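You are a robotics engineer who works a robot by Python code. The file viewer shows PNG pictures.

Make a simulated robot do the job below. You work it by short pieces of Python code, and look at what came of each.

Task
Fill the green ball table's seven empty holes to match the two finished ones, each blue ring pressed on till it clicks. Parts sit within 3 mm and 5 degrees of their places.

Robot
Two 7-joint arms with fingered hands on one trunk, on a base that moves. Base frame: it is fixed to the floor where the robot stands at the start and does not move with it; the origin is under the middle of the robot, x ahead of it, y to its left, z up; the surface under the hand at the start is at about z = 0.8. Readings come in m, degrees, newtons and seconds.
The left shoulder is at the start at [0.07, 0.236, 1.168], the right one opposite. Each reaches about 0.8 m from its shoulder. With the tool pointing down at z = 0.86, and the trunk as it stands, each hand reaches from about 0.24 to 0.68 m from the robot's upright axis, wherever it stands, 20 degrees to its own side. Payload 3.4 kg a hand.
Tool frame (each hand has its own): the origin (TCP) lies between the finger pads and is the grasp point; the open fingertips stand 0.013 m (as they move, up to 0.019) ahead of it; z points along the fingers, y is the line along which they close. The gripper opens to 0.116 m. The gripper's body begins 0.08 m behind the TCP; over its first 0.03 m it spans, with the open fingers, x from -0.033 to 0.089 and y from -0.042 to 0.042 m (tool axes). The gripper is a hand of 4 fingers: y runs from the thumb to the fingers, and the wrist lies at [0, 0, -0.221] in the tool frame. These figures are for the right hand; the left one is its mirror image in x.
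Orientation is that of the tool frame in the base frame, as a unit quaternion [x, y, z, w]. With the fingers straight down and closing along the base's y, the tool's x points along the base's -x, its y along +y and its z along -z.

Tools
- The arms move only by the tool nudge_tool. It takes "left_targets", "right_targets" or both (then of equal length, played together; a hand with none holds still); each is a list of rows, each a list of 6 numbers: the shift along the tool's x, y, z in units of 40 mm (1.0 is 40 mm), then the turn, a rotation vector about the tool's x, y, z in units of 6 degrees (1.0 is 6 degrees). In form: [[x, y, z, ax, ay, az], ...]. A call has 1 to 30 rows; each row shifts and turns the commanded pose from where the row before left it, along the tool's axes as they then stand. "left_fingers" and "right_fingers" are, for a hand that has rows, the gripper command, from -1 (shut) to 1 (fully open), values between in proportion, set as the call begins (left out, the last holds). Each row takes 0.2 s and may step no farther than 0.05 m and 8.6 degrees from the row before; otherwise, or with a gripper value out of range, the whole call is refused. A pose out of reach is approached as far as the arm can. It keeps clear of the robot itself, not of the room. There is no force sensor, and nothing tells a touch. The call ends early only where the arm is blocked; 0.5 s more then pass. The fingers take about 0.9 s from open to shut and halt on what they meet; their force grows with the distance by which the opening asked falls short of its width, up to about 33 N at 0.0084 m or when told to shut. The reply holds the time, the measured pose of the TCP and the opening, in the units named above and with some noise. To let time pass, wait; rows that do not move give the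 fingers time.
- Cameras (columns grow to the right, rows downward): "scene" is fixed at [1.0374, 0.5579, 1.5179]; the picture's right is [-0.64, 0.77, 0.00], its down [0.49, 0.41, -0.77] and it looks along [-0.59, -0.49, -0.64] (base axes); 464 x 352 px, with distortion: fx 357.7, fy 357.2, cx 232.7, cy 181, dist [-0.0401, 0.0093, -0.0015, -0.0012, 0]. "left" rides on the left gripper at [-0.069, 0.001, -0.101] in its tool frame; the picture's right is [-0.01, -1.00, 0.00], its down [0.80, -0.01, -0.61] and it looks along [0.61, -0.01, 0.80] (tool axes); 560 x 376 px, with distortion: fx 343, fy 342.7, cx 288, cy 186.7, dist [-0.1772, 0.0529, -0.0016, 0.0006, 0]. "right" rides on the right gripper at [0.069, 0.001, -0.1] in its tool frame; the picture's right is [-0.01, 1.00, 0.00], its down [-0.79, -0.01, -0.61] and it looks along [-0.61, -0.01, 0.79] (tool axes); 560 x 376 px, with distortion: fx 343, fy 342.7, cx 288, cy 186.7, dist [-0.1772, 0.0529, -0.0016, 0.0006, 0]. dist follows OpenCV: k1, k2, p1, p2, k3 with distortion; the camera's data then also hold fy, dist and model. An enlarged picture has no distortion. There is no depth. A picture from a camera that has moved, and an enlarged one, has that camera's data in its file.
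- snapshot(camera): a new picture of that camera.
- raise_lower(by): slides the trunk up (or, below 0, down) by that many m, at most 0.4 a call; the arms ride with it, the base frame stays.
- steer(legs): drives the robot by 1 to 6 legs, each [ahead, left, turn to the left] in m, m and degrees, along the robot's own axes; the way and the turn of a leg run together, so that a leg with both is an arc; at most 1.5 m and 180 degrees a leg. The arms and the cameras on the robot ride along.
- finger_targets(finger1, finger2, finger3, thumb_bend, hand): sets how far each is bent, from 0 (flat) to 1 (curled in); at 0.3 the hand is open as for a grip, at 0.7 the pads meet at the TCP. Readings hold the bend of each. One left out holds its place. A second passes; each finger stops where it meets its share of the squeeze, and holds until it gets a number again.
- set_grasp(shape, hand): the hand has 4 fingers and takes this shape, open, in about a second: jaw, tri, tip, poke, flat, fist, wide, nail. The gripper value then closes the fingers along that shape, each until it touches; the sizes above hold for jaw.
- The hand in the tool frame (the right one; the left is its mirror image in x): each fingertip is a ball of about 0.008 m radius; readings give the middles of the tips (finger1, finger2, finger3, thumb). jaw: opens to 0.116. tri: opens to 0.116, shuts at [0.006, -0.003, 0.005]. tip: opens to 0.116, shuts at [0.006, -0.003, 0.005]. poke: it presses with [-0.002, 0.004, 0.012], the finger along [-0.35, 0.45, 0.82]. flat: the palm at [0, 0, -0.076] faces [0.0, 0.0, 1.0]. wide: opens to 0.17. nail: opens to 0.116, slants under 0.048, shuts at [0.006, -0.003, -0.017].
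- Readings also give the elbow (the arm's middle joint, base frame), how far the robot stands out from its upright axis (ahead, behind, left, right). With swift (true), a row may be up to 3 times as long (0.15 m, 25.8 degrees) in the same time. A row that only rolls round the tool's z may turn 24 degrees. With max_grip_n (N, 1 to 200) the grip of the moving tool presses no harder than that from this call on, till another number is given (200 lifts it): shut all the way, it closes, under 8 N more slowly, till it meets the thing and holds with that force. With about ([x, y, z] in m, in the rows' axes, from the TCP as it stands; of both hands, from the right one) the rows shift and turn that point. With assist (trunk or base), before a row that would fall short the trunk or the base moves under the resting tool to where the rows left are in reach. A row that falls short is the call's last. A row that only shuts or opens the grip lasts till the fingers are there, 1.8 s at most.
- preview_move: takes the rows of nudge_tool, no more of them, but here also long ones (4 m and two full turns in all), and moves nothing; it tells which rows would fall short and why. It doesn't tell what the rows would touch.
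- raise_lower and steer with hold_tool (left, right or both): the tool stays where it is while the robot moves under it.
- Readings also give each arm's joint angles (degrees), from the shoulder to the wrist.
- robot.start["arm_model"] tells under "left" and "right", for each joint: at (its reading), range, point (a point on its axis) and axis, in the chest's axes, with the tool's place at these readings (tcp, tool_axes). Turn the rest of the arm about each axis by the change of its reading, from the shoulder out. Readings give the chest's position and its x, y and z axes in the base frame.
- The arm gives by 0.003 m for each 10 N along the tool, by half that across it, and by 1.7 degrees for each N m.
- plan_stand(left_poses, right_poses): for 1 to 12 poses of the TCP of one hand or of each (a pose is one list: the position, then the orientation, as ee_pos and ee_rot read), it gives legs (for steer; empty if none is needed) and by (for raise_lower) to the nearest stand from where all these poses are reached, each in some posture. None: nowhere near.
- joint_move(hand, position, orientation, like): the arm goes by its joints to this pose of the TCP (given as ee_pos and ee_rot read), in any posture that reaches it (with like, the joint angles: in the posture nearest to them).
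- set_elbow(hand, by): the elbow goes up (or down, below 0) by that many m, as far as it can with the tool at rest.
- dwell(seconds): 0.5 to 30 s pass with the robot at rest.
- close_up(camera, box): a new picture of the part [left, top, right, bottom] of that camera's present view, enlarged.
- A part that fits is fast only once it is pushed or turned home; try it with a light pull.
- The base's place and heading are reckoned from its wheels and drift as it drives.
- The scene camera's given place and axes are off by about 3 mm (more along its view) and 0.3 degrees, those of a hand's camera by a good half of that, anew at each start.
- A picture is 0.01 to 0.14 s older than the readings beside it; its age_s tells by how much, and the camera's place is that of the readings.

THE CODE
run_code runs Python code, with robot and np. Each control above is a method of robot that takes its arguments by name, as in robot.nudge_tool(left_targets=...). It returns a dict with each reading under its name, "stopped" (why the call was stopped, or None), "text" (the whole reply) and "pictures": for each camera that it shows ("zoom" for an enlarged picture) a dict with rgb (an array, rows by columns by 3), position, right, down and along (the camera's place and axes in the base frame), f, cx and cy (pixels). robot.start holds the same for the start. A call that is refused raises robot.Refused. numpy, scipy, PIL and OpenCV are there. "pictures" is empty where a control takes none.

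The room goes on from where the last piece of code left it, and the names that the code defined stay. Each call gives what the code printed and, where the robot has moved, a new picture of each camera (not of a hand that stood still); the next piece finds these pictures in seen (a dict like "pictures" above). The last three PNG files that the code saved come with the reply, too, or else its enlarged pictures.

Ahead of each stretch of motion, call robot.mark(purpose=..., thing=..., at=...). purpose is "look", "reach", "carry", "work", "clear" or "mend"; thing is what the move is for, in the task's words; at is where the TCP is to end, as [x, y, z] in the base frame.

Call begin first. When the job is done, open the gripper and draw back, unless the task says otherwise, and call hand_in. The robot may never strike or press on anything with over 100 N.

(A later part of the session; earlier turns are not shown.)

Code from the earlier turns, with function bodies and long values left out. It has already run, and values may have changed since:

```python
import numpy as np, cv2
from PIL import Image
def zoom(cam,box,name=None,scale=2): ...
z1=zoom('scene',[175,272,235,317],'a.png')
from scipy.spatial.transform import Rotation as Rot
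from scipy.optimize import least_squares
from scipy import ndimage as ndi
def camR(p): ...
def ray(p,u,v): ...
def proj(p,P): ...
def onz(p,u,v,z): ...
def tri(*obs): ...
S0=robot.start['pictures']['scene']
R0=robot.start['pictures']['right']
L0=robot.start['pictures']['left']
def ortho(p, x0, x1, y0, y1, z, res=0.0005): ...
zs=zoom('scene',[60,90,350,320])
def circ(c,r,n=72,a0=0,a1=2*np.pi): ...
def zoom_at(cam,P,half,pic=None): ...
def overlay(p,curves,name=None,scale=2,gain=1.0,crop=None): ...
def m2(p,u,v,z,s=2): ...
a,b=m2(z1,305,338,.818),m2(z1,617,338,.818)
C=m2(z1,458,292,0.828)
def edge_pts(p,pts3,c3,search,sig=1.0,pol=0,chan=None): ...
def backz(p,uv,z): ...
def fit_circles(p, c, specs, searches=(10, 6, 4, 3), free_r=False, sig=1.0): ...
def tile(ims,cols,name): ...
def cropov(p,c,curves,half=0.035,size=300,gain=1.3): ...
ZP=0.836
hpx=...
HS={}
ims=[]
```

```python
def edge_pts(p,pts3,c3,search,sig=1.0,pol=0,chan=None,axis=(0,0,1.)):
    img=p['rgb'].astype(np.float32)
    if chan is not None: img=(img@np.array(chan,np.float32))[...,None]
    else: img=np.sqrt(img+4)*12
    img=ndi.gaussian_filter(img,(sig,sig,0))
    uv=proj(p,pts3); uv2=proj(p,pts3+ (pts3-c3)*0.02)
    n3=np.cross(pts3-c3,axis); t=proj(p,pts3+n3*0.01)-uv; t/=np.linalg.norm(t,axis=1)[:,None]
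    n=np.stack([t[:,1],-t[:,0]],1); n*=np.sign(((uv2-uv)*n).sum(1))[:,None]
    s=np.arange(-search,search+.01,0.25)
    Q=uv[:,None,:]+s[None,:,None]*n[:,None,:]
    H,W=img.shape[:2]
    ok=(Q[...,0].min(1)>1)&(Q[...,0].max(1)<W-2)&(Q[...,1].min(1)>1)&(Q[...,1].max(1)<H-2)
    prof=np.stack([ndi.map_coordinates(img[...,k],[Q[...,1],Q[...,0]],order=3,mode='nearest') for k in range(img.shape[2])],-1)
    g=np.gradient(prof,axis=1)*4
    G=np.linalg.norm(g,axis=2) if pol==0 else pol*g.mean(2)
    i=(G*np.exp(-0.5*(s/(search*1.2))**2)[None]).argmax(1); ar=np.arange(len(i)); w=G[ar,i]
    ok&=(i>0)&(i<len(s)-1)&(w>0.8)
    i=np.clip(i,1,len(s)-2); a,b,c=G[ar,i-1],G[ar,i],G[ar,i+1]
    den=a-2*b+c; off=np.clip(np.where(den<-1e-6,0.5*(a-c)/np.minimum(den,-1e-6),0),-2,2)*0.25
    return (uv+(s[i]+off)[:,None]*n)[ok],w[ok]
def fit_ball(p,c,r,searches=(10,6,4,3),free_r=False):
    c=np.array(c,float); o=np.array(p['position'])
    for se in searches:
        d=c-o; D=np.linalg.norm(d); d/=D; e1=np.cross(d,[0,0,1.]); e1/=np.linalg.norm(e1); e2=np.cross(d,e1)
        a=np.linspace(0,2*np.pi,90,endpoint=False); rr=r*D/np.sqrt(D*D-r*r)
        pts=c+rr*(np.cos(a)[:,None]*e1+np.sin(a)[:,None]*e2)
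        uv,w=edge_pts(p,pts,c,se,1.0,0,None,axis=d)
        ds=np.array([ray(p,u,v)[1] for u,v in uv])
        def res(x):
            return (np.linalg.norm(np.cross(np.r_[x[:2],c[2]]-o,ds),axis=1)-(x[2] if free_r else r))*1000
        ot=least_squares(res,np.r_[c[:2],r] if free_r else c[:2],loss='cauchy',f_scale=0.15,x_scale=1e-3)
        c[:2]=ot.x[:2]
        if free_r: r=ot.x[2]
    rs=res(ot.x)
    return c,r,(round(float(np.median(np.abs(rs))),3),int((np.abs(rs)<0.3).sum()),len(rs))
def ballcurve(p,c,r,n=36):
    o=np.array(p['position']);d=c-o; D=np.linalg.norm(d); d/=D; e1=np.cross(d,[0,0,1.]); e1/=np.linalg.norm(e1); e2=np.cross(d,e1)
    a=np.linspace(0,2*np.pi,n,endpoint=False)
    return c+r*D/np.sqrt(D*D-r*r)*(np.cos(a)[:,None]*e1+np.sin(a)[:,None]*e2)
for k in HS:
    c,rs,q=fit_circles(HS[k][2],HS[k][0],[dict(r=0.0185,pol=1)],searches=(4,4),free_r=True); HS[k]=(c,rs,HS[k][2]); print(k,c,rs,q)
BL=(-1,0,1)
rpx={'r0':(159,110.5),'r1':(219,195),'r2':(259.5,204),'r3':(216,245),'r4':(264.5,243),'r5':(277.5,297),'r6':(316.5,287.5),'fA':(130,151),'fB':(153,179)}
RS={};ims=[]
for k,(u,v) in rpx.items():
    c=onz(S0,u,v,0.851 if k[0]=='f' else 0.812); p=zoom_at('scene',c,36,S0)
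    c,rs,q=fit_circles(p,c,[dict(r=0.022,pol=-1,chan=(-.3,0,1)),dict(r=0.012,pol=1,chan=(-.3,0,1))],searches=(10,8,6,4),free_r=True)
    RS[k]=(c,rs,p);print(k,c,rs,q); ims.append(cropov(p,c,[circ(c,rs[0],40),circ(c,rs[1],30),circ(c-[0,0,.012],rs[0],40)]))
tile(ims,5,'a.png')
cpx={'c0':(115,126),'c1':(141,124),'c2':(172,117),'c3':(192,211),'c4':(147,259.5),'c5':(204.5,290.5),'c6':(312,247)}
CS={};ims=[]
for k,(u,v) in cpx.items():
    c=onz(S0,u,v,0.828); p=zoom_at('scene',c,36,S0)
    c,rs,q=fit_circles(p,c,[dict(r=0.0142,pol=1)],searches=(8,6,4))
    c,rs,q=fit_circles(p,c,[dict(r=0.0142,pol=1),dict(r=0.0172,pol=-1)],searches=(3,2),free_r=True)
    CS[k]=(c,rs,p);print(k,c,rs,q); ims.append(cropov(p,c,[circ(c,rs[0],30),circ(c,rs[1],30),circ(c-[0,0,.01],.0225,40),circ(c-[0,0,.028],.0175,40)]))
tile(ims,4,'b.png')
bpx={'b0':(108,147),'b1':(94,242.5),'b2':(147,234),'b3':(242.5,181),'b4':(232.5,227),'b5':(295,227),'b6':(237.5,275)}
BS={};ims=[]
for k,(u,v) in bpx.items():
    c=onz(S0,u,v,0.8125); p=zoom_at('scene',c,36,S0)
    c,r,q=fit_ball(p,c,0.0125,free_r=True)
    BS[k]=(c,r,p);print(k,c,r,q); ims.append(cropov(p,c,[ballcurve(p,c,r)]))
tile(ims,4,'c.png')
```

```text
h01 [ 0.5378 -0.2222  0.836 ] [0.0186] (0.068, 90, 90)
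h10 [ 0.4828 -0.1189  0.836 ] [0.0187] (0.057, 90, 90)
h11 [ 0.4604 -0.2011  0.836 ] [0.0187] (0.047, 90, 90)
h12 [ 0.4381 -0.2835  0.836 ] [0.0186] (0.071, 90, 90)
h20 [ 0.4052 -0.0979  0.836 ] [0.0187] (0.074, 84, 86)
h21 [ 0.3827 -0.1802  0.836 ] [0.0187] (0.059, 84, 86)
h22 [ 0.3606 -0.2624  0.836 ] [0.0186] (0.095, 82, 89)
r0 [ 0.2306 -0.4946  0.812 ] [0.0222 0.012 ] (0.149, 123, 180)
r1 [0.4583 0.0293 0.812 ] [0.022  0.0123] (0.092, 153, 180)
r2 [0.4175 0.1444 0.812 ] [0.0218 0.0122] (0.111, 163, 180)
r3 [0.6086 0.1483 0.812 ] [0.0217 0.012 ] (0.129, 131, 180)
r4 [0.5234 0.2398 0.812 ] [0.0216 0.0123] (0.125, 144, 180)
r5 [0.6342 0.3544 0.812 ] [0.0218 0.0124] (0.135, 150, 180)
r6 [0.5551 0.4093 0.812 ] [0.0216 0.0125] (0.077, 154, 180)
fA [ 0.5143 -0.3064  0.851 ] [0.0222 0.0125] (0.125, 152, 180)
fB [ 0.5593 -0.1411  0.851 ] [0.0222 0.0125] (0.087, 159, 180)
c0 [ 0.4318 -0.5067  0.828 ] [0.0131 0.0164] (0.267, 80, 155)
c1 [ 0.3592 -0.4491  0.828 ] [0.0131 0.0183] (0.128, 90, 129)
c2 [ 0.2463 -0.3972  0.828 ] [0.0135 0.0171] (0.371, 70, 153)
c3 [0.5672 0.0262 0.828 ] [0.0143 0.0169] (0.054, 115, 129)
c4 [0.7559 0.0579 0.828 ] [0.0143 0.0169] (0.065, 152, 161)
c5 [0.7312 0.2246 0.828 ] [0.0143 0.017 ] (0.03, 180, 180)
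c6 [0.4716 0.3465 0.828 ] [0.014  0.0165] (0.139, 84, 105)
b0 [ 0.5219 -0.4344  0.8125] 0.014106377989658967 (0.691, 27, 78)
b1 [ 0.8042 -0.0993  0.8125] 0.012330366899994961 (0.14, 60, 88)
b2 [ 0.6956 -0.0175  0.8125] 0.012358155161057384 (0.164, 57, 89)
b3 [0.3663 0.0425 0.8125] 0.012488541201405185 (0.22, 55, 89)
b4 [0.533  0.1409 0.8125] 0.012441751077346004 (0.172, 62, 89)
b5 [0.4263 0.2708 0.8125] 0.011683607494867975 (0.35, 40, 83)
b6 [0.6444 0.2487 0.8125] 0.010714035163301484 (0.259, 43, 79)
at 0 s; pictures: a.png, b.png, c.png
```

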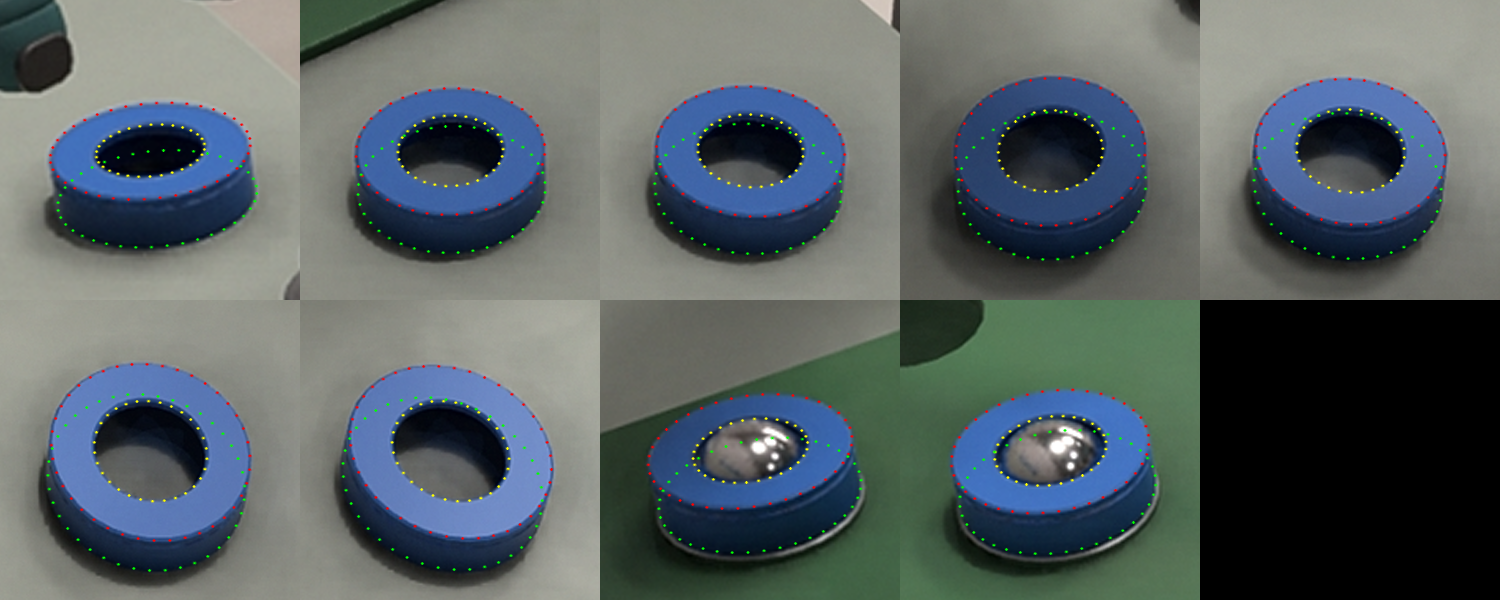

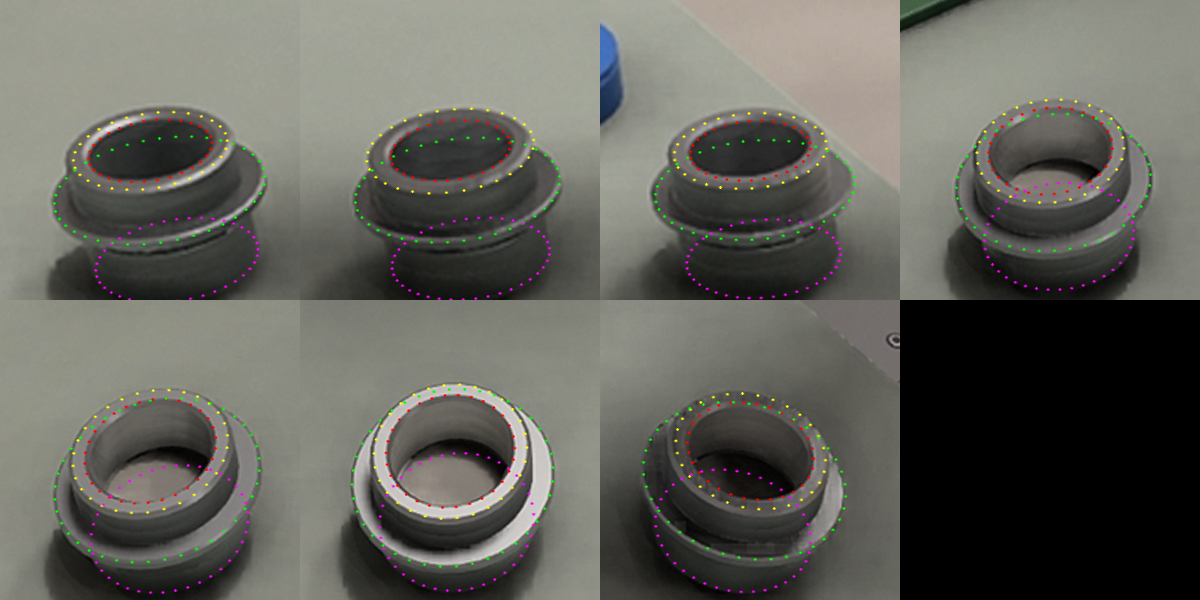

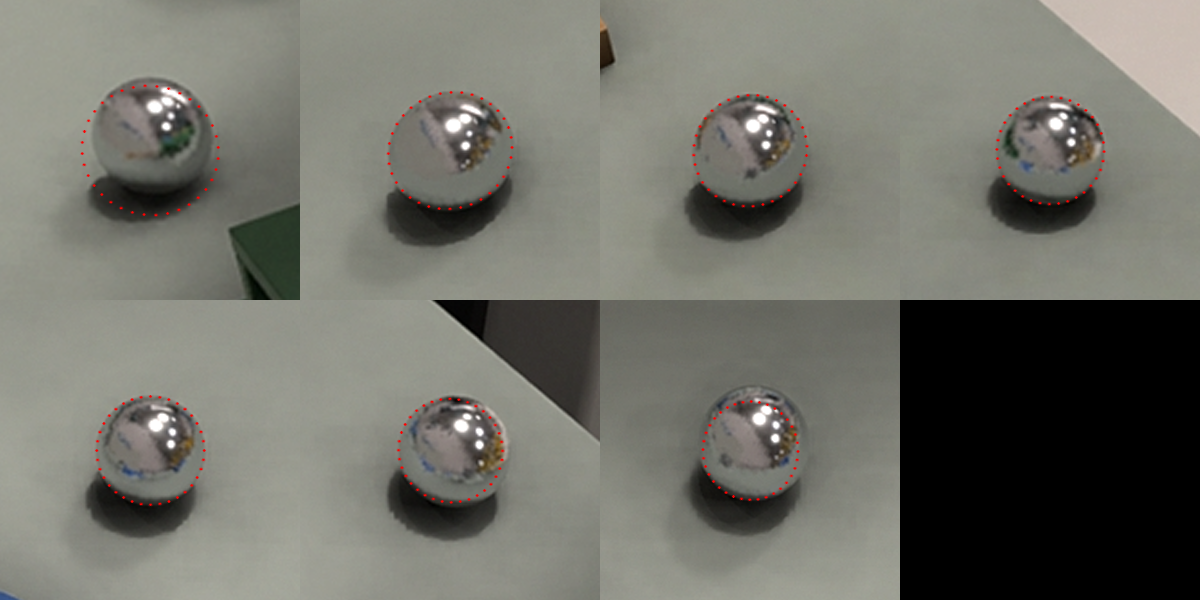

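```python
ims=[];OB=[]
def add(cam,k,c,r,p): OB.append((cam,k,np.array(c),r,p))
for k,(u,v),z in [('fA',(191,47),.851),('fB',(363,90),.851),('h01',(280,63),.836),('h10',(390,8),.836)]:
    c=onz(R0,u,v,z); p=zoom_at('right',c,47,R0)
    if k[0]=='f': c,rs,q=fit_circles(p,c,[dict(r=0.022,pol=-1,chan=(-.3,0,1))],searches=(16,10,6,4),free_r=True)
    else: c,rs,q=fit_circles(p,c,[dict(r=0.0187,a0=-1.3,a1=1.3),dict(r=0.0187,a0=2.2,a1=4.1)],searches=(16,10,6,4),free_r=False)
    print('R',k,c,rs,q); ims.append(cropov(p,c,[circ(c,rs[0],40)])); add('right',k,c,rs[0],p)
for k,(u,v) in [('b0',(82,45)),('b2',(430,174)),('b1',(362,232))]:
    c=onz(R0,u,v,.8125); p=zoom_at('right',c,47,R0); c,r,q=fit_ball(p,c,.0125,searches=(8,6,4),free_r=True)
    print('R',k,c,r,q); ims.append(cropov(p,c,[ballcurve(p,c,r)])); add('right',k,c,r,p)
for k,(u,v),z in [('r2',(296,75),.812),('r1',(389,45),.812),('h10',(513,38),.836),('h21',(529,115),.836),('c6',(131,37),.828)]:
    c=onz(L0,u,v,z); p=zoom_at('left',c,47,L0)
    if k[0]=='r': c,rs,q=fit_circles(p,c,[dict(r=0.022,pol=-1,chan=(-.3,0,1)),dict(r=0.012,pol=1,chan=(-.3,0,1))],searches=(16,10,6,4),free_r=True)
    elif k[0]=='h': c,rs,q=fit_circles(p,c,[dict(r=0.0187,pol=1)],searches=(16,10,6,4),free_r=True)
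    else: c,rs,q=fit_circles(p,c,[dict(r=0.0142,pol=1),dict(r=0.0172,pol=-1)],searches=(10,6,4),free_r=True)
    print('L',k,c,rs,q); ims.append(cropov(p,c,[circ(c,r,40) for r in rs])); add('left',k,c,rs[0],p)
tile(ims,4,'a.png')
```

```text
R fA [ 0.5138 -0.3021  0.851 ] [0.0225] (0.029, 90, 90)
R fB [ 0.5595 -0.1354  0.851 ] [0.0225] (0.041, 90, 90)
R h01 [ 0.5361 -0.2184  0.836 ] [0.0187 0.0187] (0.199, 112, 178)
R h10 [ 0.4811 -0.1141  0.836 ] [0.0187 0.0187] (0.074, 85, 90)
R b0 [ 0.5128 -0.4392  0.8125] 0.011840699478849725 (0.208, 50, 85)
R b2 [ 0.6902 -0.0225  0.8125] 0.012638089037877118 (0.276, 40, 76)
R b1 [ 0.7961 -0.1024  0.8125] 0.012144987443510427 (0.421, 27, 72)
L r2 [0.4154 0.1497 0.812 ] [0.022  0.0122] (0.094, 160, 180)
L r1 [0.4563 0.0344 0.812 ] [0.022  0.0122] (0.087, 175, 180)
L h10 [ 0.4821 -0.1135  0.836 ] [0.0188] (0.066, 73, 75)
L h21 [ 0.3815 -0.1749  0.836 ] [0.0188] (0.065, 90, 90)
L c6 [0.4716 0.3532 0.828 ] [0.0135 0.0178] (0.089, 133, 176)
at 0 s; pictures: a.png
```

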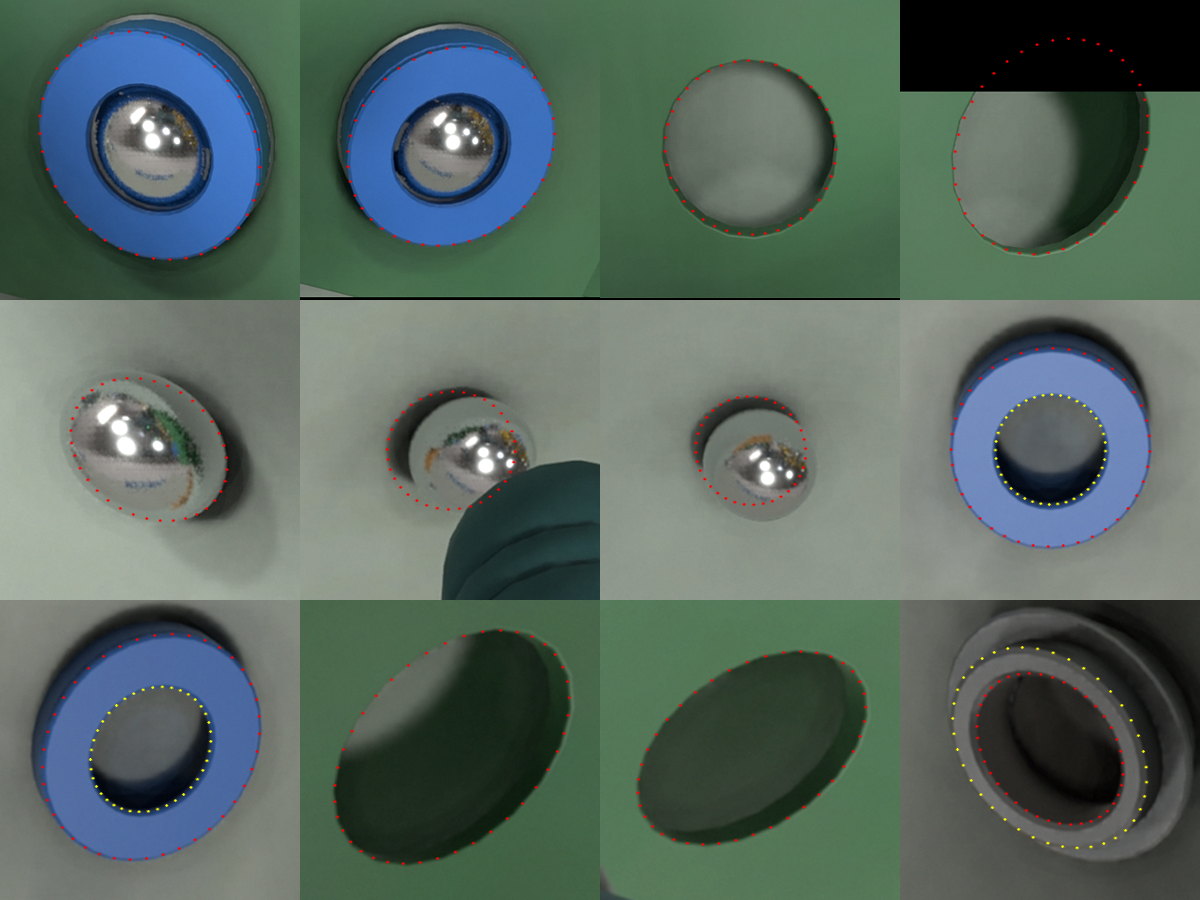

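```python
AM=robot.start['arm_model']
def fk(hand,q,full=False):
    m=AM[hand]; R=np.eye(3); t=np.zeros(3); pts=[];axs=[]
    for qi,a0,pt,ax in zip(q,m['at'],m['point'],m['axis']):
        ax=np.array(ax)/np.linalg.norm(ax); pt=np.array(pt)
        pts.append(R@pt+t); axs.append(R@ax)
        Ri=Rot.from_rotvec(ax*np.radians(qi-a0)).as_matrix()
        t=R@(pt-Ri@pt)+t; R=R@Ri
    P=R@np.array(m['tcp'])+t; Rt=R@np.array(m['tool_axes']).T
    return (P,Rt,np.array(pts),np.array(axs)) if full else (P,Rt)
def Rdown(yaw): return Rot.from_euler('z',yaw,degrees=True).as_matrix()@np.diag([-1.,1,-1])
def ik(hand,P,R,q0,margin=3,it=60):
    rg=np.array(AM[hand]['range']); q=np.clip(np.array(q0,float),rg[:,0]+margin,rg[:,1]-margin)
    for _ in range(it):
        p,r,pts,axs=fk(hand,q,True)
        e=np.r_[P-p,0.3*Rot.from_matrix(R@r.T).as_rotvec()]
        if np.linalg.norm(e)<2e-4: break
        J=np.vstack([np.cross(axs,p-pts).T,0.3*axs.T])
        act=np.ones(7,bool)
        for k in range(3):
            Ja=J*act; dq=np.degrees(Ja.T@np.linalg.solve(Ja@Ja.T+1e-4*np.eye(6),e))
            bad=((q<=rg[:,0]+margin+1e-6)&(dq<0))|((q>=rg[:,1]-margin-1e-6)&(dq>0))
            if not bad.any(): break
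            act&=~bad
        dq*=min(1,15/max(np.abs(dq).max(),1e-9))
        q=np.clip(q+dq,rg[:,0]+margin,rg[:,1]-margin)
    return q,np.linalg.norm(e)
off=np.array([-0.0015,0.005,0])
POS={k:v[0]+off for D in (HS,RS,CS,BS) for k,v in D.items()}
POS['b0']=np.array([0.513,-0.439,.8125])
for k in ['h01','h10','h11','h12','h20','h21','h22']: pass
Lk=['c3','c4','c5','c6','b1','b2','b3','b4','b5','b6','r1','r2','r3','r4','r5','r6']+list(HS)
Rk=['c0','c1','c2','b0','r0']+list(HS)
def check(bx,by,hd,cz,yawL=0,yawR=0,verbose=False):
    Rb=Rot.from_euler('z',hd,degrees=True).as_matrix(); o=np.array([bx,by,cz]); bad=[]
    for hand,ks,yw in (('left',Lk,yawL),('right',Rk,yawR)):
        for k in ks:
            for z in ((0.86,0.91) if k[0]=='h' else (0.818,0.90)):
                P=Rb.T@(np.r_[POS[k][:2],z]-o)
                q,e=ik(hand,P,Rb.T@Rdown(yw),AM[hand]['at'])
                if verbose: print(hand,k,z,q.round(0),round(e,4))
                if e>1e-3: bad.append((hand[0],k,z,round(e,3)))
    return bad
u=np.array([0.965,-0.262]);v=np.array([0.262,0.965])
for uu,vv,cz in [(0,0,1.169),(0.10,0,1.169),(0.14,0,1.169),(0.17,0,1.169),(0.14,0,1.25),(0.17,0,1.25),(0.14,-0.04,1.2)]:
    b=uu*u+vv*v; print(uu,vv,cz,check(b[0],b[1],-15,cz,-15,-15))
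z=zoom('scene',[240,60,400,300],'a.png'); z=zoom('left',[240,90,440,376],'b.png')
```

```text
0 0 1.169 [('l', 'c4', 0.818, np.float64(0.076)), ('l', 'c4', 0.9, np.float64(0.063)), ('l', 'c5', 0.818, np.float64(0.037)), ('l', 'c5', 0.9, np.float64(0.025)), ('l', 'b1', 0.818, np.float64(0.16)), ('l', 'b1', 0.9, np.float64(0.147)), ('l', 'b2', 0.818, np.float64(0.044)), ('l', 'b2', 0.9, np.float64(0.032)), ('l', 'h01', 0.86, np.float64(0.038)), ('l', 'h01', 0.91, np.float64(0.014)), ('l', 'h12', 0.86, np.float64(0.026)), ('l', 'h12', 0.91, np.float64(0.023))]
0.1 0 1.169 [('l', 'b1', 0.818, np.float64(0.074)), ('l', 'b1', 0.9, np.float64(0.059)), ('l', 'b3', 0.818, np.float64(0.009)), ('l', 'b3', 0.9, np.float64(0.036)), ('l', 'b5', 0.9, np.float64(0.017)), ('l', 'r2', 0.818, np.float64(0.01)), ('l', 'r2', 0.9, np.float64(0.036)), ('r', 'c2', 0.818, np.float64(0.016)), ('r', 'c2', 0.9, np.float64(0.043)), ('r', 'h20', 0.86, np.float64(0.016)), ('r', 'h20', 0.91, np.float64(0.039)), ('r', 'h21', 0.91, np.float64(0.021))]
0.14 0 1.169 [('l', 'b1', 0.818, np.float64(0.038)), ('l', 'b1', 0.9, np.float64(0.026)), ('l', 'b3', 0.818, np.float64(0.033)), ('l', 'b3', 0.9, np.float64(0.062)), ('l', 'b5', 0.818, np.float64(0.013)), ('l', 'b5', 0.9, np.float64(0.04)), ('l', 'r1', 0.9, np.float64(0.002)), ('l', 'r2', 0.818, np.float64(0.038)), ('l', 'r2', 0.9, np.float64(0.068)), ('r', 'c2', 0.818, np.float64(0.04)), ('r', 'c2', 0.9, np.float64(0.071)), ('r', 'r0', 0.9, np.float64(0.013)), ('r', 'h10', 0.91, np.float64(0.016)), ('r', 'h20', 0.86, np.float64(0.033)), ('r', 'h20', 0.91, np.float64(0.06)), ('r', 'h21', 0.86, np.float64(0.015)), ('r', 'h21', 0.91, np.float64(0.039)), ('r', 'h22', 0.86, np.float64(0.007)), ('r', 'h22', 0.91, np.float64(0.018))]
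0.17 0 1.169 [('l', 'b1', 0.818, np.float64(0.012)), ('l', 'b3', 0.818, np.float64(0.049)), ('l', 'b3', 0.9, np.float64(0.081)), ('l', 'b5', 0.818, np.float64(0.026)), ('l', 'b5', 0.9, np.float64(0.055)), ('l', 'r1', 0.9, np.float64(0.024)), ('l', 'r2', 0.818, np.float64(0.057)), ('l', 'r2', 0.9, np.float64(0.091)), ('r', 'c2', 0.818, np.float64(0.057)), ('r', 'c2', 0.9, np.float64(0.09)), ('r', 'r0', 0.818, np.float64(0.001)), ('r', 'r0', 0.9, np.float64(0.027)), ('r', 'h10', 0.86, np.float64(0.01)), ('r', 'h10', 0.91, np.float64(0.033)), ('r', 'h11', 0.91, np.float64(0.016)), ('r', 'h20', 0.86, np.float64(0.045)), ('r', 'h20', 0.91, np.float64(0.073)), ('r', 'h21', 0.86, np.float64(0.025)), ('r', 'h21', 0.91, np.float64(0.051)), ('r', 'h22', 0.86, np.float64(0.028)), ('r', 'h22', 0.91, np.float64(0.041))]
0.14 0 1.25 [('l', 'b1', 0.818, np.float64(0.059)), ('l', 'b1', 0.9, np.float64(0.038)), ('l', 'b3', 0.9, np.float64(0.034)), ('l', 'b5', 0.9, np.float64(0.014)), ('l', 'r2', 0.9, np.float64(0.038)), ('r', 'c2', 0.9, np.float64(0.041)), ('r', 'h20', 0.91, np.float64(0.016))]
0.17 0 1.25 [('l', 'b1', 0.818, np.float64(0.034)), ('l', 'b1', 0.9, np.float64(0.012)), ('l', 'b3', 0.9, np.float64(0.05)), ('l', 'b5', 0.9, np.float64(0.027)), ('l', 'r2', 0.818, np.float64(0.002)), ('l', 'r2', 0.9, np.float64(0.058)), ('r', 'c2', 0.818, np.float64(0.001)), ('r', 'c2', 0.9, np.float64(0.057)), ('r', 'r0', 0.9, np.float64(0.002)), ('r', 'h20', 0.91, np.float64(0.026)), ('r', 'h21', 0.91, np.float64(0.008)), ('r', 'h22', 0.91, np.float64(0.017))]
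0.14 -0.04 1.2 [('l', 'b1', 0.818, np.float64(0.04)), ('l', 'b1', 0.9, np.float64(0.024)), ('l', 'b3', 0.818, np.float64(0.028)), ('l', 'b3', 0.9, np.float64(0.069)), ('l', 'b5', 0.9, np.float64(0.009)), ('l', 'r1', 0.9, np.float64(0.004)), ('l', 'r2', 0.818, np.float64(0.015)), ('l', 'r2', 0.9, np.float64(0.052)), ('r', 'c2', 0.818, np.float64(0.033)), ('r', 'c2', 0.9, np.float64(0.074)), ('r', 'r0', 0.9, np.float64(0.029)), ('r', 'h10', 0.91, np.float64(0.004)), ('r', 'h20', 0.86, np.float64(0.017)), ('r', 'h20', 0.91, np.float64(0.046)), ('r', 'h21', 0.86, np.float64(0.009)), ('r', 'h21', 0.91, np.float64(0.036)), ('r', 'h22', 0.91, np.float64(0.008))]
at 0 s; pictures: a.png, b.png
```

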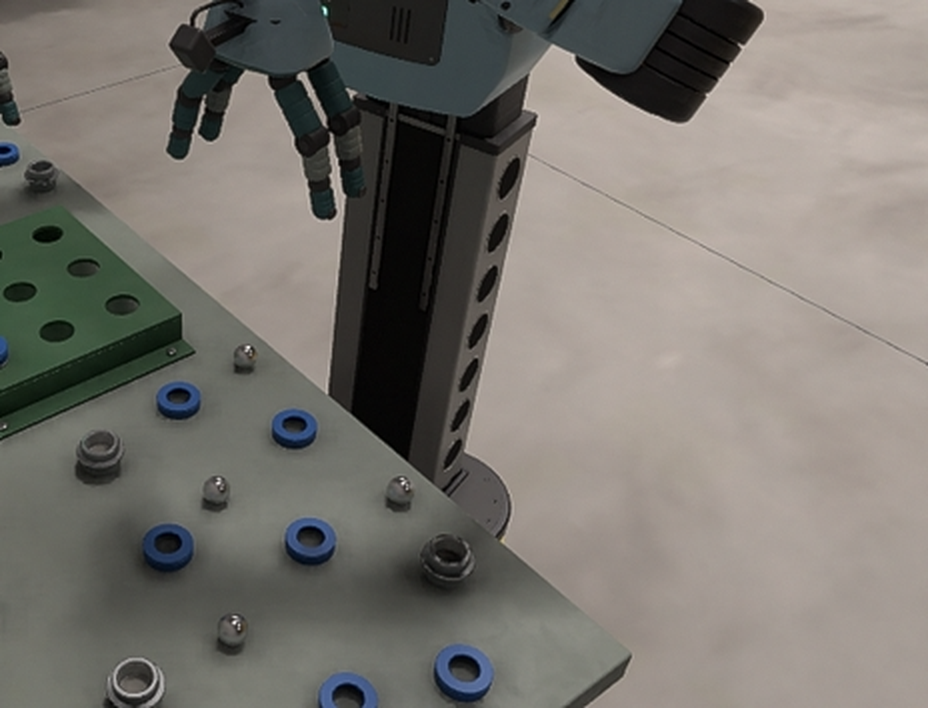

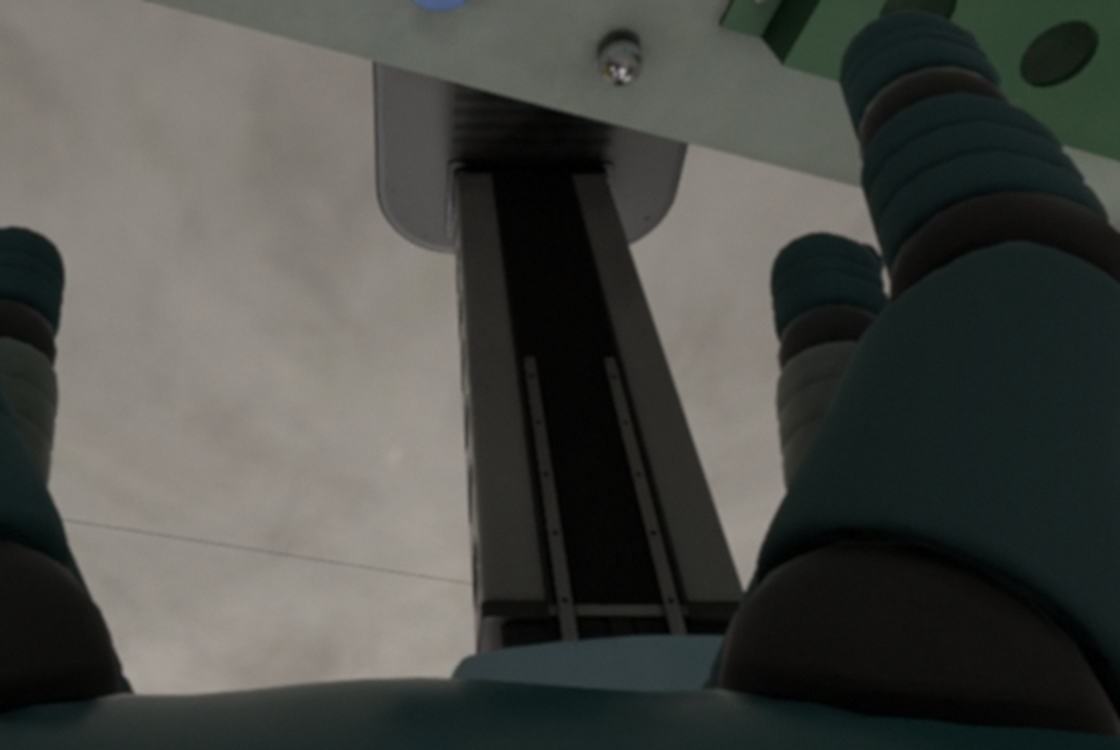

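```python
def quat(R): return Rot.from_matrix(R).as_quat().tolist()
def pose(k,z,yaw=-15): return [float(POS[k][0]),float(POS[k][1]),z]+quat(Rdown(yaw))
Lp=[pose('c4',.82),pose('c5',.82),pose('b2',.82),pose('b3',.82),pose('b3',.89),pose('r2',.89),pose('b5',.89),pose('h12',.86),pose('h01',.86),pose('h22',.9),pose('r5',.82)]
Rp=[pose('c0',.82),pose('c2',.82),pose('c2',.89),pose('r0',.89),pose('b0',.82),pose('h22',.9),pose('h12',.9),pose('h01',.9)]
for a,b in [(Lp,Rp),(Lp+[pose('b1',.82)],Rp),(Lp,Rp+[pose('b1',.82)])]:
    try: print(robot.plan_stand(left_poses=a,right_poses=b)['text'])
    except Exception as e: print(e)
def check2(bx,by,hd,cz,Lk,Rk,yawL=-15,yawR=-15):
    Rb=Rot.from_euler('z',hd,degrees=True).as_matrix(); o=np.array([bx,by,cz]); out=[]
    for hand,ks,yw in (('left',Lk,yawL),('right',Rk,yawR)):
        sh=np.array(AM[hand]['point'][1])
        for k in ks:
            P=Rb.T@(np.r_[POS[k][:2],0.86 if k[0]=='h' else .82]-o)+[0,0,.221]
            out.append(f"{hand[0]}{k}:{np.linalg.norm(P-sh):.2f}")
    return ' '.join(out)
for a in [(0.06,-0.016,-15,1.2),(0.08,0,-15,1.22),(0.08,0.0,-10,1.22),(0.1,-0.03,-15,1.25)]:
    print(a,check2(*a,Lk,Rk+['b1','b2']))
for e in (2,30,60,90,120,144):
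    q=list(AM['left']['at']);q[3]=e; _,_,pts,_=fk('left',q,True); print(e,np.linalg.norm(pts[5]-pts[1]))
```

```text
legs: [[0.3, -0.15, 0.0], [0.0, 0.0, -15.0]]
by: 0.2
legs: [[0.3, -0.15, 0.0], [0.0, 0.0, -15.0]]
by: 0.2
legs: None
by: None
(0.06, -0.016, -15, 1.2) lc3:0.44 lc4:0.61 lc5:0.57 lc6:0.36 lb1:0.70 lb2:0.57 lb3:0.28 lb4:0.38 lb5:0.30 lb6:0.49 lr1:0.35 lr2:0.28 lr3:0.45 lr4:0.38 lr5:0.50 lr6:0.46 lh01:0.55 lh10:0.44 lh11:0.49 lh12:0.55 lh20:0.38 lh21:0.44 lh22:0.50 rc0:0.47 rc1:0.38 rc2:0.28 rb0:0.51 rr0:0.32 rh01:0.49 rh10:0.46 rh11:0.42 rh12:0.39 rh20:0.40 rh21:0.35 rh22:0.32 rb1:0.77 rb2:0.70
(0.08, 0, -15, 1.22) lc3:0.44 lc4:0.60 lc5:0.55 lc6:0.35 lb1:0.69 lb2:0.57 lb3:0.29 lb4:0.38 lb5:0.29 lb6:0.48 lr1:0.36 lr2:0.28 lr3:0.44 lr4:0.37 lr5:0.49 lr6:0.44 lh01:0.56 lh10:0.45 lh11:0.50 lh12:0.56 lh20:0.39 lh21:0.45 lh22:0.51 rc0:0.47 rc1:0.38 rc2:0.28 rb0:0.50 rr0:0.34 rh01:0.48 rh10:0.44 rh11:0.40 rh12:0.38 rh20:0.38 rh21:0.34 rh22:0.31 rb1:0.76 rb2:0.68
(0.08, 0.0, -10, 1.22) lc3:0.46 lc4:0.62 lc5:0.57 lc6:0.36 lb1:0.72 lb2:0.59 lb3:0.31 lb4:0.40 lb5:0.30 lb6:0.49 lr1:0.37 lr2:0.30 lr3:0.46 lr4:0.38 lr5:0.50 lr6:0.45 lh01:0.58 lh10:0.47 lh11:0.52 lh12:0.58 lh20:0.41 lh21:0.46 lh22:0.53 rc0:0.45 rc1:0.37 rc2:0.27 rb0:0.49 rr0:0.33 rh01:0.45 rh10:0.42 rh11:0.38 rh12:0.36 rh20:0.36 rh21:0.32 rh22:0.29 rb1:0.74 rb2:0.66
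(0.1, -0.03, -15, 1.25) lc3:0.43 lc4:0.58 lc5:0.55 lc6:0.36 lb1:0.67 lb2:0.55 lb3:0.28 lb4:0.37 lb5:0.30 lb6:0.47 lr1:0.35 lr2:0.29 lr3:0.44 lr4:0.37 lr5:0.49 lr6:0.45 lh01:0.53 lh10:0.43 lh11:0.48 lh12:0.53 lh20:0.37 lh21:0.42 lh22:0.49 rc0:0.45 rc1:0.37 rc2:0.28 rb0:0.49 rr0:0.33 rh01:0.47 rh10:0.44 rh11:0.40 rh12:0.37 rh20:0.39 rh21:0.34 rh22:0.31 rb1:0.75 rb2:0.68
2 0.5779097348496788
30 0.5722384016181423
60 0.5285939670144141
90 0.44906838005671185
120 0.3391785667513748
144 0.23460027870749384
at 0 s; pictures: scene
```

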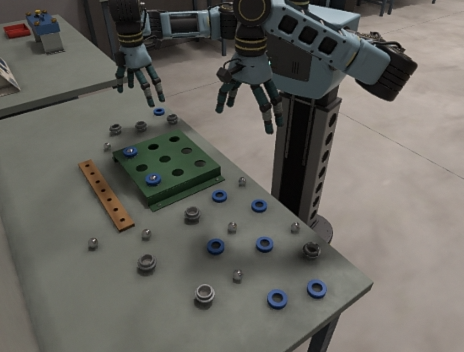

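```python
import time
for i in range(4):
    r=robot.snapshot(camera='right'); print([k for k in r.keys()], r['pictures']['right']['position'], r['pictures']['right']['along'])
print(r['text'])
z=zoom('scene',[0,0,160,120],'a.png'); z=zoom('scene',[280,250,414,352],'b.png')
print(robot.preview_move(right_targets=[[0,0,1,0,0,0]])['text'])
# column front face: left camera vs scene
for z_ in (0.3,0.8,0.95): print(onz(L0,350,325,z_))
zf=zoom('scene',[110,50,180,115],'c.png')
```

```text
['stopped', 'text', 'taken', 'pictures'] [ 0.4298 -0.2095  1.1798] [ 0.6065 -0.0075 -0.7951]
['stopped', 'text', 'taken', 'pictures'] [ 0.4298 -0.2095  1.1798] [ 0.6065 -0.0075 -0.7951]
['stopped', 'text', 'taken', 'pictures'] [ 0.4298 -0.2095  1.1798] [ 0.6065 -0.0075 -0.7951]
['stopped', 'text', 'taken', 'pictures'] [ 0.4298 -0.2095  1.1798] [ 0.6065 -0.0075 -0.7951]
taken
every row is in reach
right fingertips at the last pose, as now bent (base frame): [[0.478, -0.143, 1.035], [0.516, -0.143, 1.035], [0.516, -0.275, 1.035], [0.478, -0.275, 1.035]]
[-1.0751 -0.1798  0.3   ]
[-0.2065  0.0007  0.8   ]
[0.0541 0.0549 0.95  ]
at 0 s; pictures: scene, a.png, b.png, c.png
```

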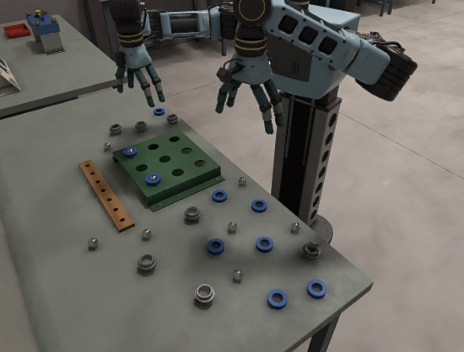

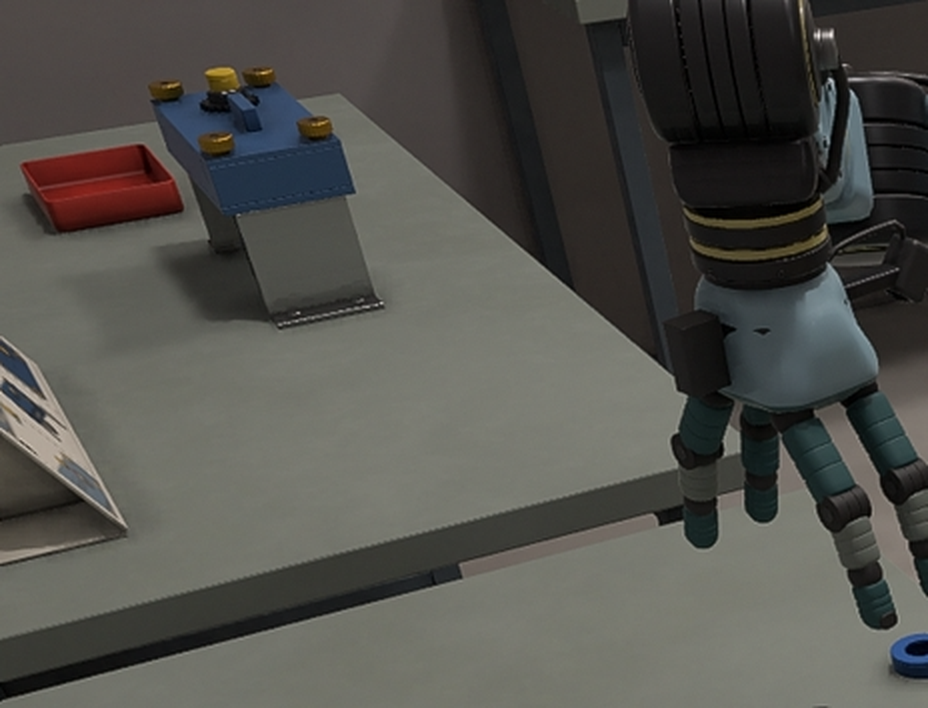

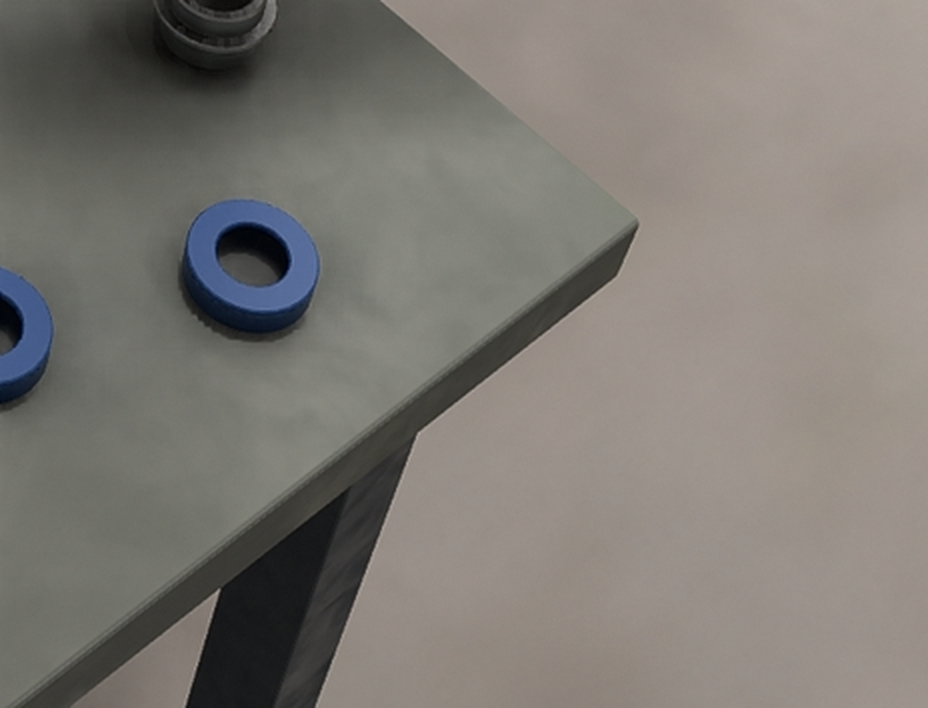

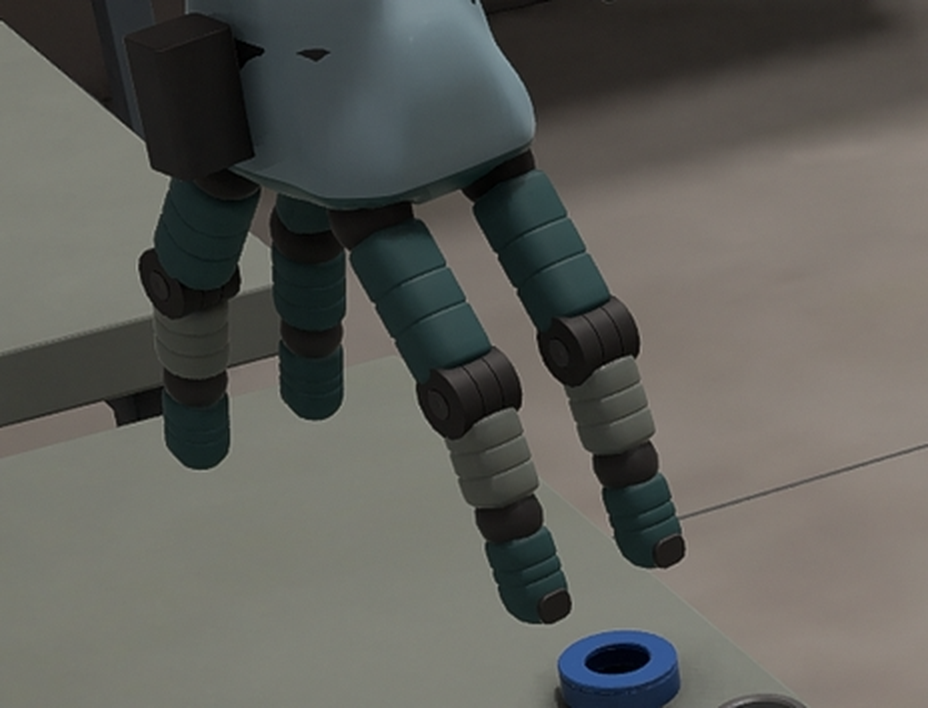

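```python
ST=dict(robot.start); LOG=[]
def upd(r):
    global ST
    if 'right_ee_pos' in r: ST=r; LOG.append({k:v for k,v in r.items() if k not in('pictures','text','arm_model')})
    if r.get('stopped'): print('STOPPED:',r['stopped'])
    return r
def cur(hand): return np.array(ST[hand+'_ee_pos'],float),Rot.from_quat(ST[hand+'_ee_rot']).as_matrix()
def dense(W,rad):
    W=[np.array(w,float) for w in W]; out=[W[0]]
    for i in range(1,len(W)-1):
        a,b,c=W[i-1],W[i],W[i+1]; la,lc=np.linalg.norm(a-b),np.linalg.norm(c-b)
        if la<1e-6 or lc<1e-6: continue
        ra=min(rad,la*(0.5 if i>1 else 0.7)); rc=min(rad,lc*(0.5 if i<len(W)-2 else 0.7))
        p0=b+(a-b)/la*ra;p2=b+(c-b)/lc*rc
        for t in np.linspace(0,1,15): out.append((1-t)**2*p0+2*t*(1-t)*b+t*t*p2)
    out.append(W[-1]); return np.array(out)
def plan(hand,W,R1=None,vmax=0.04,acc=0.012,rad=0.04,n=None,start=None,rot_span=(0,1)):
    P0,R0_=cur(hand) if start is None else start
    if R1 is None: R1=R0_
    D=dense([P0]+list(W),rad); s=np.r_[0,np.cumsum(np.linalg.norm(np.diff(D,axis=0),axis=1))]; L=s[-1]
    rv=Rot.from_matrix(R0_.T@R1).as_rotvec(); ang=np.degrees(np.linalg.norm(rv))
    def prof(N): 
        k=np.arange(N); return np.minimum(np.minimum((k+0.6)*acc,(N-1-k+0.6)*acc),vmax)
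    N=1
    while prof(N).sum()<L or (ang>0 and prof(N).max()/prof(N).sum()*ang/(rot_span[1]-rot_span[0])>7.5): N+=1
    if n: N=max(N,n)
    f=np.cumsum(prof(N)); f/=f[-1]
    poses=[]
    for x in f:
        P=np.array([np.interp(x*L,s,D[:,j]) for j in range(3)])
        y=np.clip((x-rot_span[0])/(rot_span[1]-rot_span[0]),0,1)
        poses.append((P,R0_@Rot.from_rotvec(rv*y).as_matrix()))
    return poses
def rows_of(hand,poses,start=None):
    P,R=cur(hand) if start is None else start; rows=[]
    for P1,R1 in poses:
        rows.append(np.r_[R.T@(P1-P)/0.04,np.degrees(Rot.from_matrix(R.T@R1).as_rotvec())/6].tolist()); P,R=P1,R1
    return rows
def gv(width): return float(np.clip(2*width/0.116-1,-1,1))
def go(hand,W,R1=None,width=None,grip=None,extra={},**kw):
    rows=rows_of(hand,plan(hand,W,R1,**kw)); a={hand+'_targets':rows}
    if width is not None: a[hand+'_fingers']=gv(width)
    if grip is not None: a['max_grip_n']=grip
    r=upd(robot.nudge_tool(**a,**extra)); return r
def prev(hand,W,R1=None,**kw):
    rows=rows_of(hand,plan(hand,W,R1,vmax=0.12,acc=0.1,**kw))
    return robot.preview_move(**{hand+'_targets':rows})['text']
def show(hand):
    P,R=cur(hand); e=Rot.from_matrix(R@np.diag([-1.,1,-1])).as_euler('xyz',degrees=True)
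    print(hand,'t',ST['time'],'P',P,'rpy',e.round(2),'w',ST[hand+'_grip_width'],'q',ST[hand+'_joint angles'],'chest',ST['chest position'])
    print('   tips',ST[hand+'_fingertips'],'bend',ST[hand+'_bend'])
def xy(k,z): return np.r_[POS[k][:2],z]
for yaw in (0,-30,30):
    print('yaw',yaw)
    for k,z in [('c0',.835),('c1',.835),('c2',.835),('c2',.91),('r0',.82),('r0',.9),('b0',.82),('h12',.86),('h22',.86),('h21',.86),('h21',.91)]:
        q,e=ik('right',xy(k,z)-np.array(ST['chest position']),Rdown(yaw),AM['right']['at']); print('  ',k,z,q.round(0),round(e,4))
print(prev('right',[xy('c0',.9),xy('c0',.835),xy('c0',.91),xy('h12',.91),xy('h12',.86),xy('h12',.91),xy('c2',.91),xy('c2',.835),xy('c2',.91),xy('h22',.91),xy('h22',.86)],Rdown(0),rad=0.001))
```

```text
yaw 0
   c0 0.835 [ 56.  80. -72.  86. -94.  75.  95.] 0.0
   c1 0.835 [ 53.  94. -75. 111. -96.  69. 109.] 0.0
   c2 0.835 [  49.  112.  -83.  138. -105.   58.  121.] 0.0001
   c2 0.91 [ 59. 119. -76. 141. -90.  71. 113.] 0.0078
   r0 0.82 [ 52. 117. -90. 123. -95.  52.  97.] 0.0
   r0 0.9 [ 62. 126. -83. 128. -87.  67.  92.] 0.0
   b0 0.82 [  61.   60.  -71.   70. -101.   80.   99.] 0.0
   h12 0.86 [  61.   64.  -72.  110. -104.   87.  134.] 0.0
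   h22 0.86 [  57.   73.  -73.  128. -106.   85.  145.] 0.0
   h21 0.86 [  61.   54.  -76.  122. -109.   90.  156.] 0.0002
   h21 0.91 [  66.   55.  -72.  125. -102.   96.  157.] 0.0001
yaw -30
   c0 0.835 [ 56.  80. -71.  86. -95.  75. 125.] 0.0
   c1 0.835 [ 52.  94. -75. 111. -96.  69. 139.] 0.0
   c2 0.835 [  49.  112.  -84.  138. -105.   58.  151.] 0.0001
   c2 0.91 [ 60. 119. -76. 141. -90.  71. 143.] 0.0078
   r0 0.82 [ 52. 117. -91. 123. -95.  52. 127.] 0.0
   r0 0.9 [ 61. 126. -83. 128. -87.  67. 122.] 0.0
   b0 0.82 [  61.   60.  -70.   70. -101.   80.  129.] 0.0
   h12 0.86 [  60.   64.  -71.  110. -104.   87.  164.] 0.0
   h22 0.86 [  18.   60.  -30.  128. -117.  101.  168.] 0.0
   h21 0.86 [  24.   38.  -34.  122. -131.  112.  169.] 0.0128
   h21 0.91 [  30.   43.  -34.  123. -120.  112.  169.] 0.036
yaw 30
   c0 0.835 [ 57.  80. -72.  86. -94.  75.  65.] 0.0
   c1 0.835 [ 53.  94. -75. 111. -96.  69.  79.] 0.0001
   c2 0.835 [  49.  112.  -83.  138. -105.   58.   91.] 0.0001
   c2 0.91 [ 59. 119. -76. 141. -90.  71.  83.] 0.0078
   r0 0.82 [ 52. 117. -90. 123. -95.  52.  67.] 0.0001
   r0 0.9 [ 62. 126. -83. 128. -87.  67.  62.] 0.0002
   b0 0.82 [  62.   60.  -72.   70. -101.   79.   69.] 0.0001
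   h12 0.86 [  61.   64.  -72.  110. -104.   86.  104.] 0.0
   h22 0.86 [  57.   73.  -73.  129. -106.   85.  115.] 0.0
   h21 0.86 [  62.   54.  -76.  122. -109.   90.  126.] 0.0002
   h21 0.91 [  66.   55.  -72.  125. -102.   96.  127.] 0.0001
every row is in reach
right fingertips at the last pose, as now bent (base frame): [[0.34, -0.191, 0.855], [0.378, -0.191, 0.855], [0.378, -0.323, 0.855], [0.34, -0.323, 0.855]]
at 0 s; pictures: scene
```

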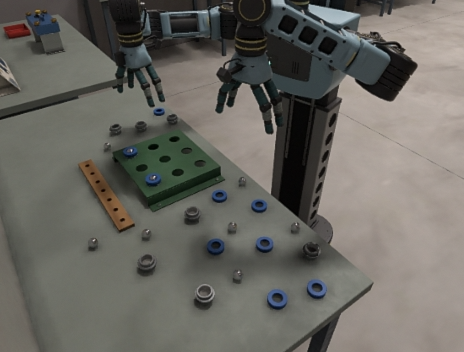

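```python
YR=15
robot.mark(purpose='reach',thing='grey cup',at=xy('c0',.835).tolist())
r=go('right',[xy('c0',.93),xy('c0',.885)],Rdown(YR),width=0.05)
print(r['text']); show('right')
```

```text
time: 3.8
left_ee_pos: [0.4942, 0.1581, 1.144]
left_ee_rot: [0.0, 1.0, 0.0, 0.0]
left_grip_width: 0.1157
left_shape: jaw
left_bend: [0.3, 0.3, 0.3, 0.3]
left_fingertips: [[-0.0197, 0.0657, 0.0045], [0.0193, 0.0658, 0.0051], [0.0194, -0.0664, 0.0047], [-0.0192, -0.0659, 0.0053]]
left_joint angles: [102.6, 32.9, -72.4, 83.0, -81.7, 115.2, -36.5]
left_elbow: [0.3047, 0.3622, 1.2295]
right_ee_pos: [0.4289, -0.5018, 0.8853]
right_ee_rot: [-0.132, 0.991, -0.002, 0.001]
right_grip_width: 0.0494
right_shape: jaw
right_bend: [0.53, 0.53, 0.53, 0.53]
right_fingertips: [[0.0196, 0.0332, 0.0049], [-0.0191, 0.0328, 0.0047], [-0.019, -0.0333, 0.0047], [0.019, -0.0318, 0.0044]]
right_joint angles: [71.2, 83.9, -80.4, 90.5, -92.3, 80.7, 81.4]
right_elbow: [0.125, -0.5061, 1.1575]
right joints allow a turn about the tool's z of: [90.0, -250.0]
trunk travel left (down, up): [-0.675, 0.265]
robot x, y, heading: [-0.001, 0.0, 0.3]
stands out: [0.59, 0.263, 0.434, 0.571]
chest position: [0.0016, -0.0006, 1.1707]
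chest axes: [[1.0, 0.0, -0.0026], [0.0, 1.0, 0.0011], [0.0026, -0.0011, 1.0]]
right t 3.8 P [ 0.4289 -0.5018  0.8853] rpy [-0.24 -0.08 15.17] w 0.0494 q [71.2, 83.9, -80.4, 90.5, -92.3, 80.7, 81.4] chest [0.0016, -0.0006, 1.1707]
   tips [[0.0196, 0.0332, 0.0049], [-0.0191, 0.0328, 0.0047], [-0.019, -0.0333, 0.0047], [0.019, -0.0318, 0.0044]] bend [0.53, 0.53, 0.53, 0.53]
at 4 s; pictures: scene, right
```

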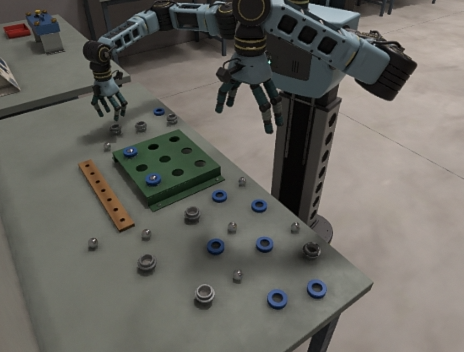

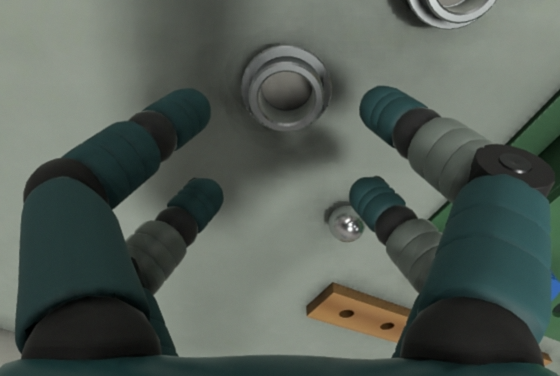

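```python
R1p=seen['right']
pc=zoom_at('right',xy('c0',.825),70,R1p)
c,rs,q=fit_circles(pc,xy('c0',.828),[dict(r=0.0136,pol=0)],searches=(20,12,6,4),free_r=True); print(c,rs,q)
Image.fromarray(cv2.resize(np.clip(pc['rgb']*1.3,0,255).astype(np.uint8),None,fx=2,fy=2,interpolation=cv2.INTER_CUBIC)).save('a.png')
overlay(pc,[circ(c,rs[0]),circ(c,.0177),circ(c-[0,0,.01],.0227),circ(c-[0,0,.028],.0177)],'b.png',gain=1.3)
zs0=zoom('scene',[82,90,150,142],'c.png')
```

```text
[ 0.4293 -0.5021  0.828 ] [0.0138] (0.098, 73, 87)
at 4 s; pictures: a.png, b.png, c.png
```

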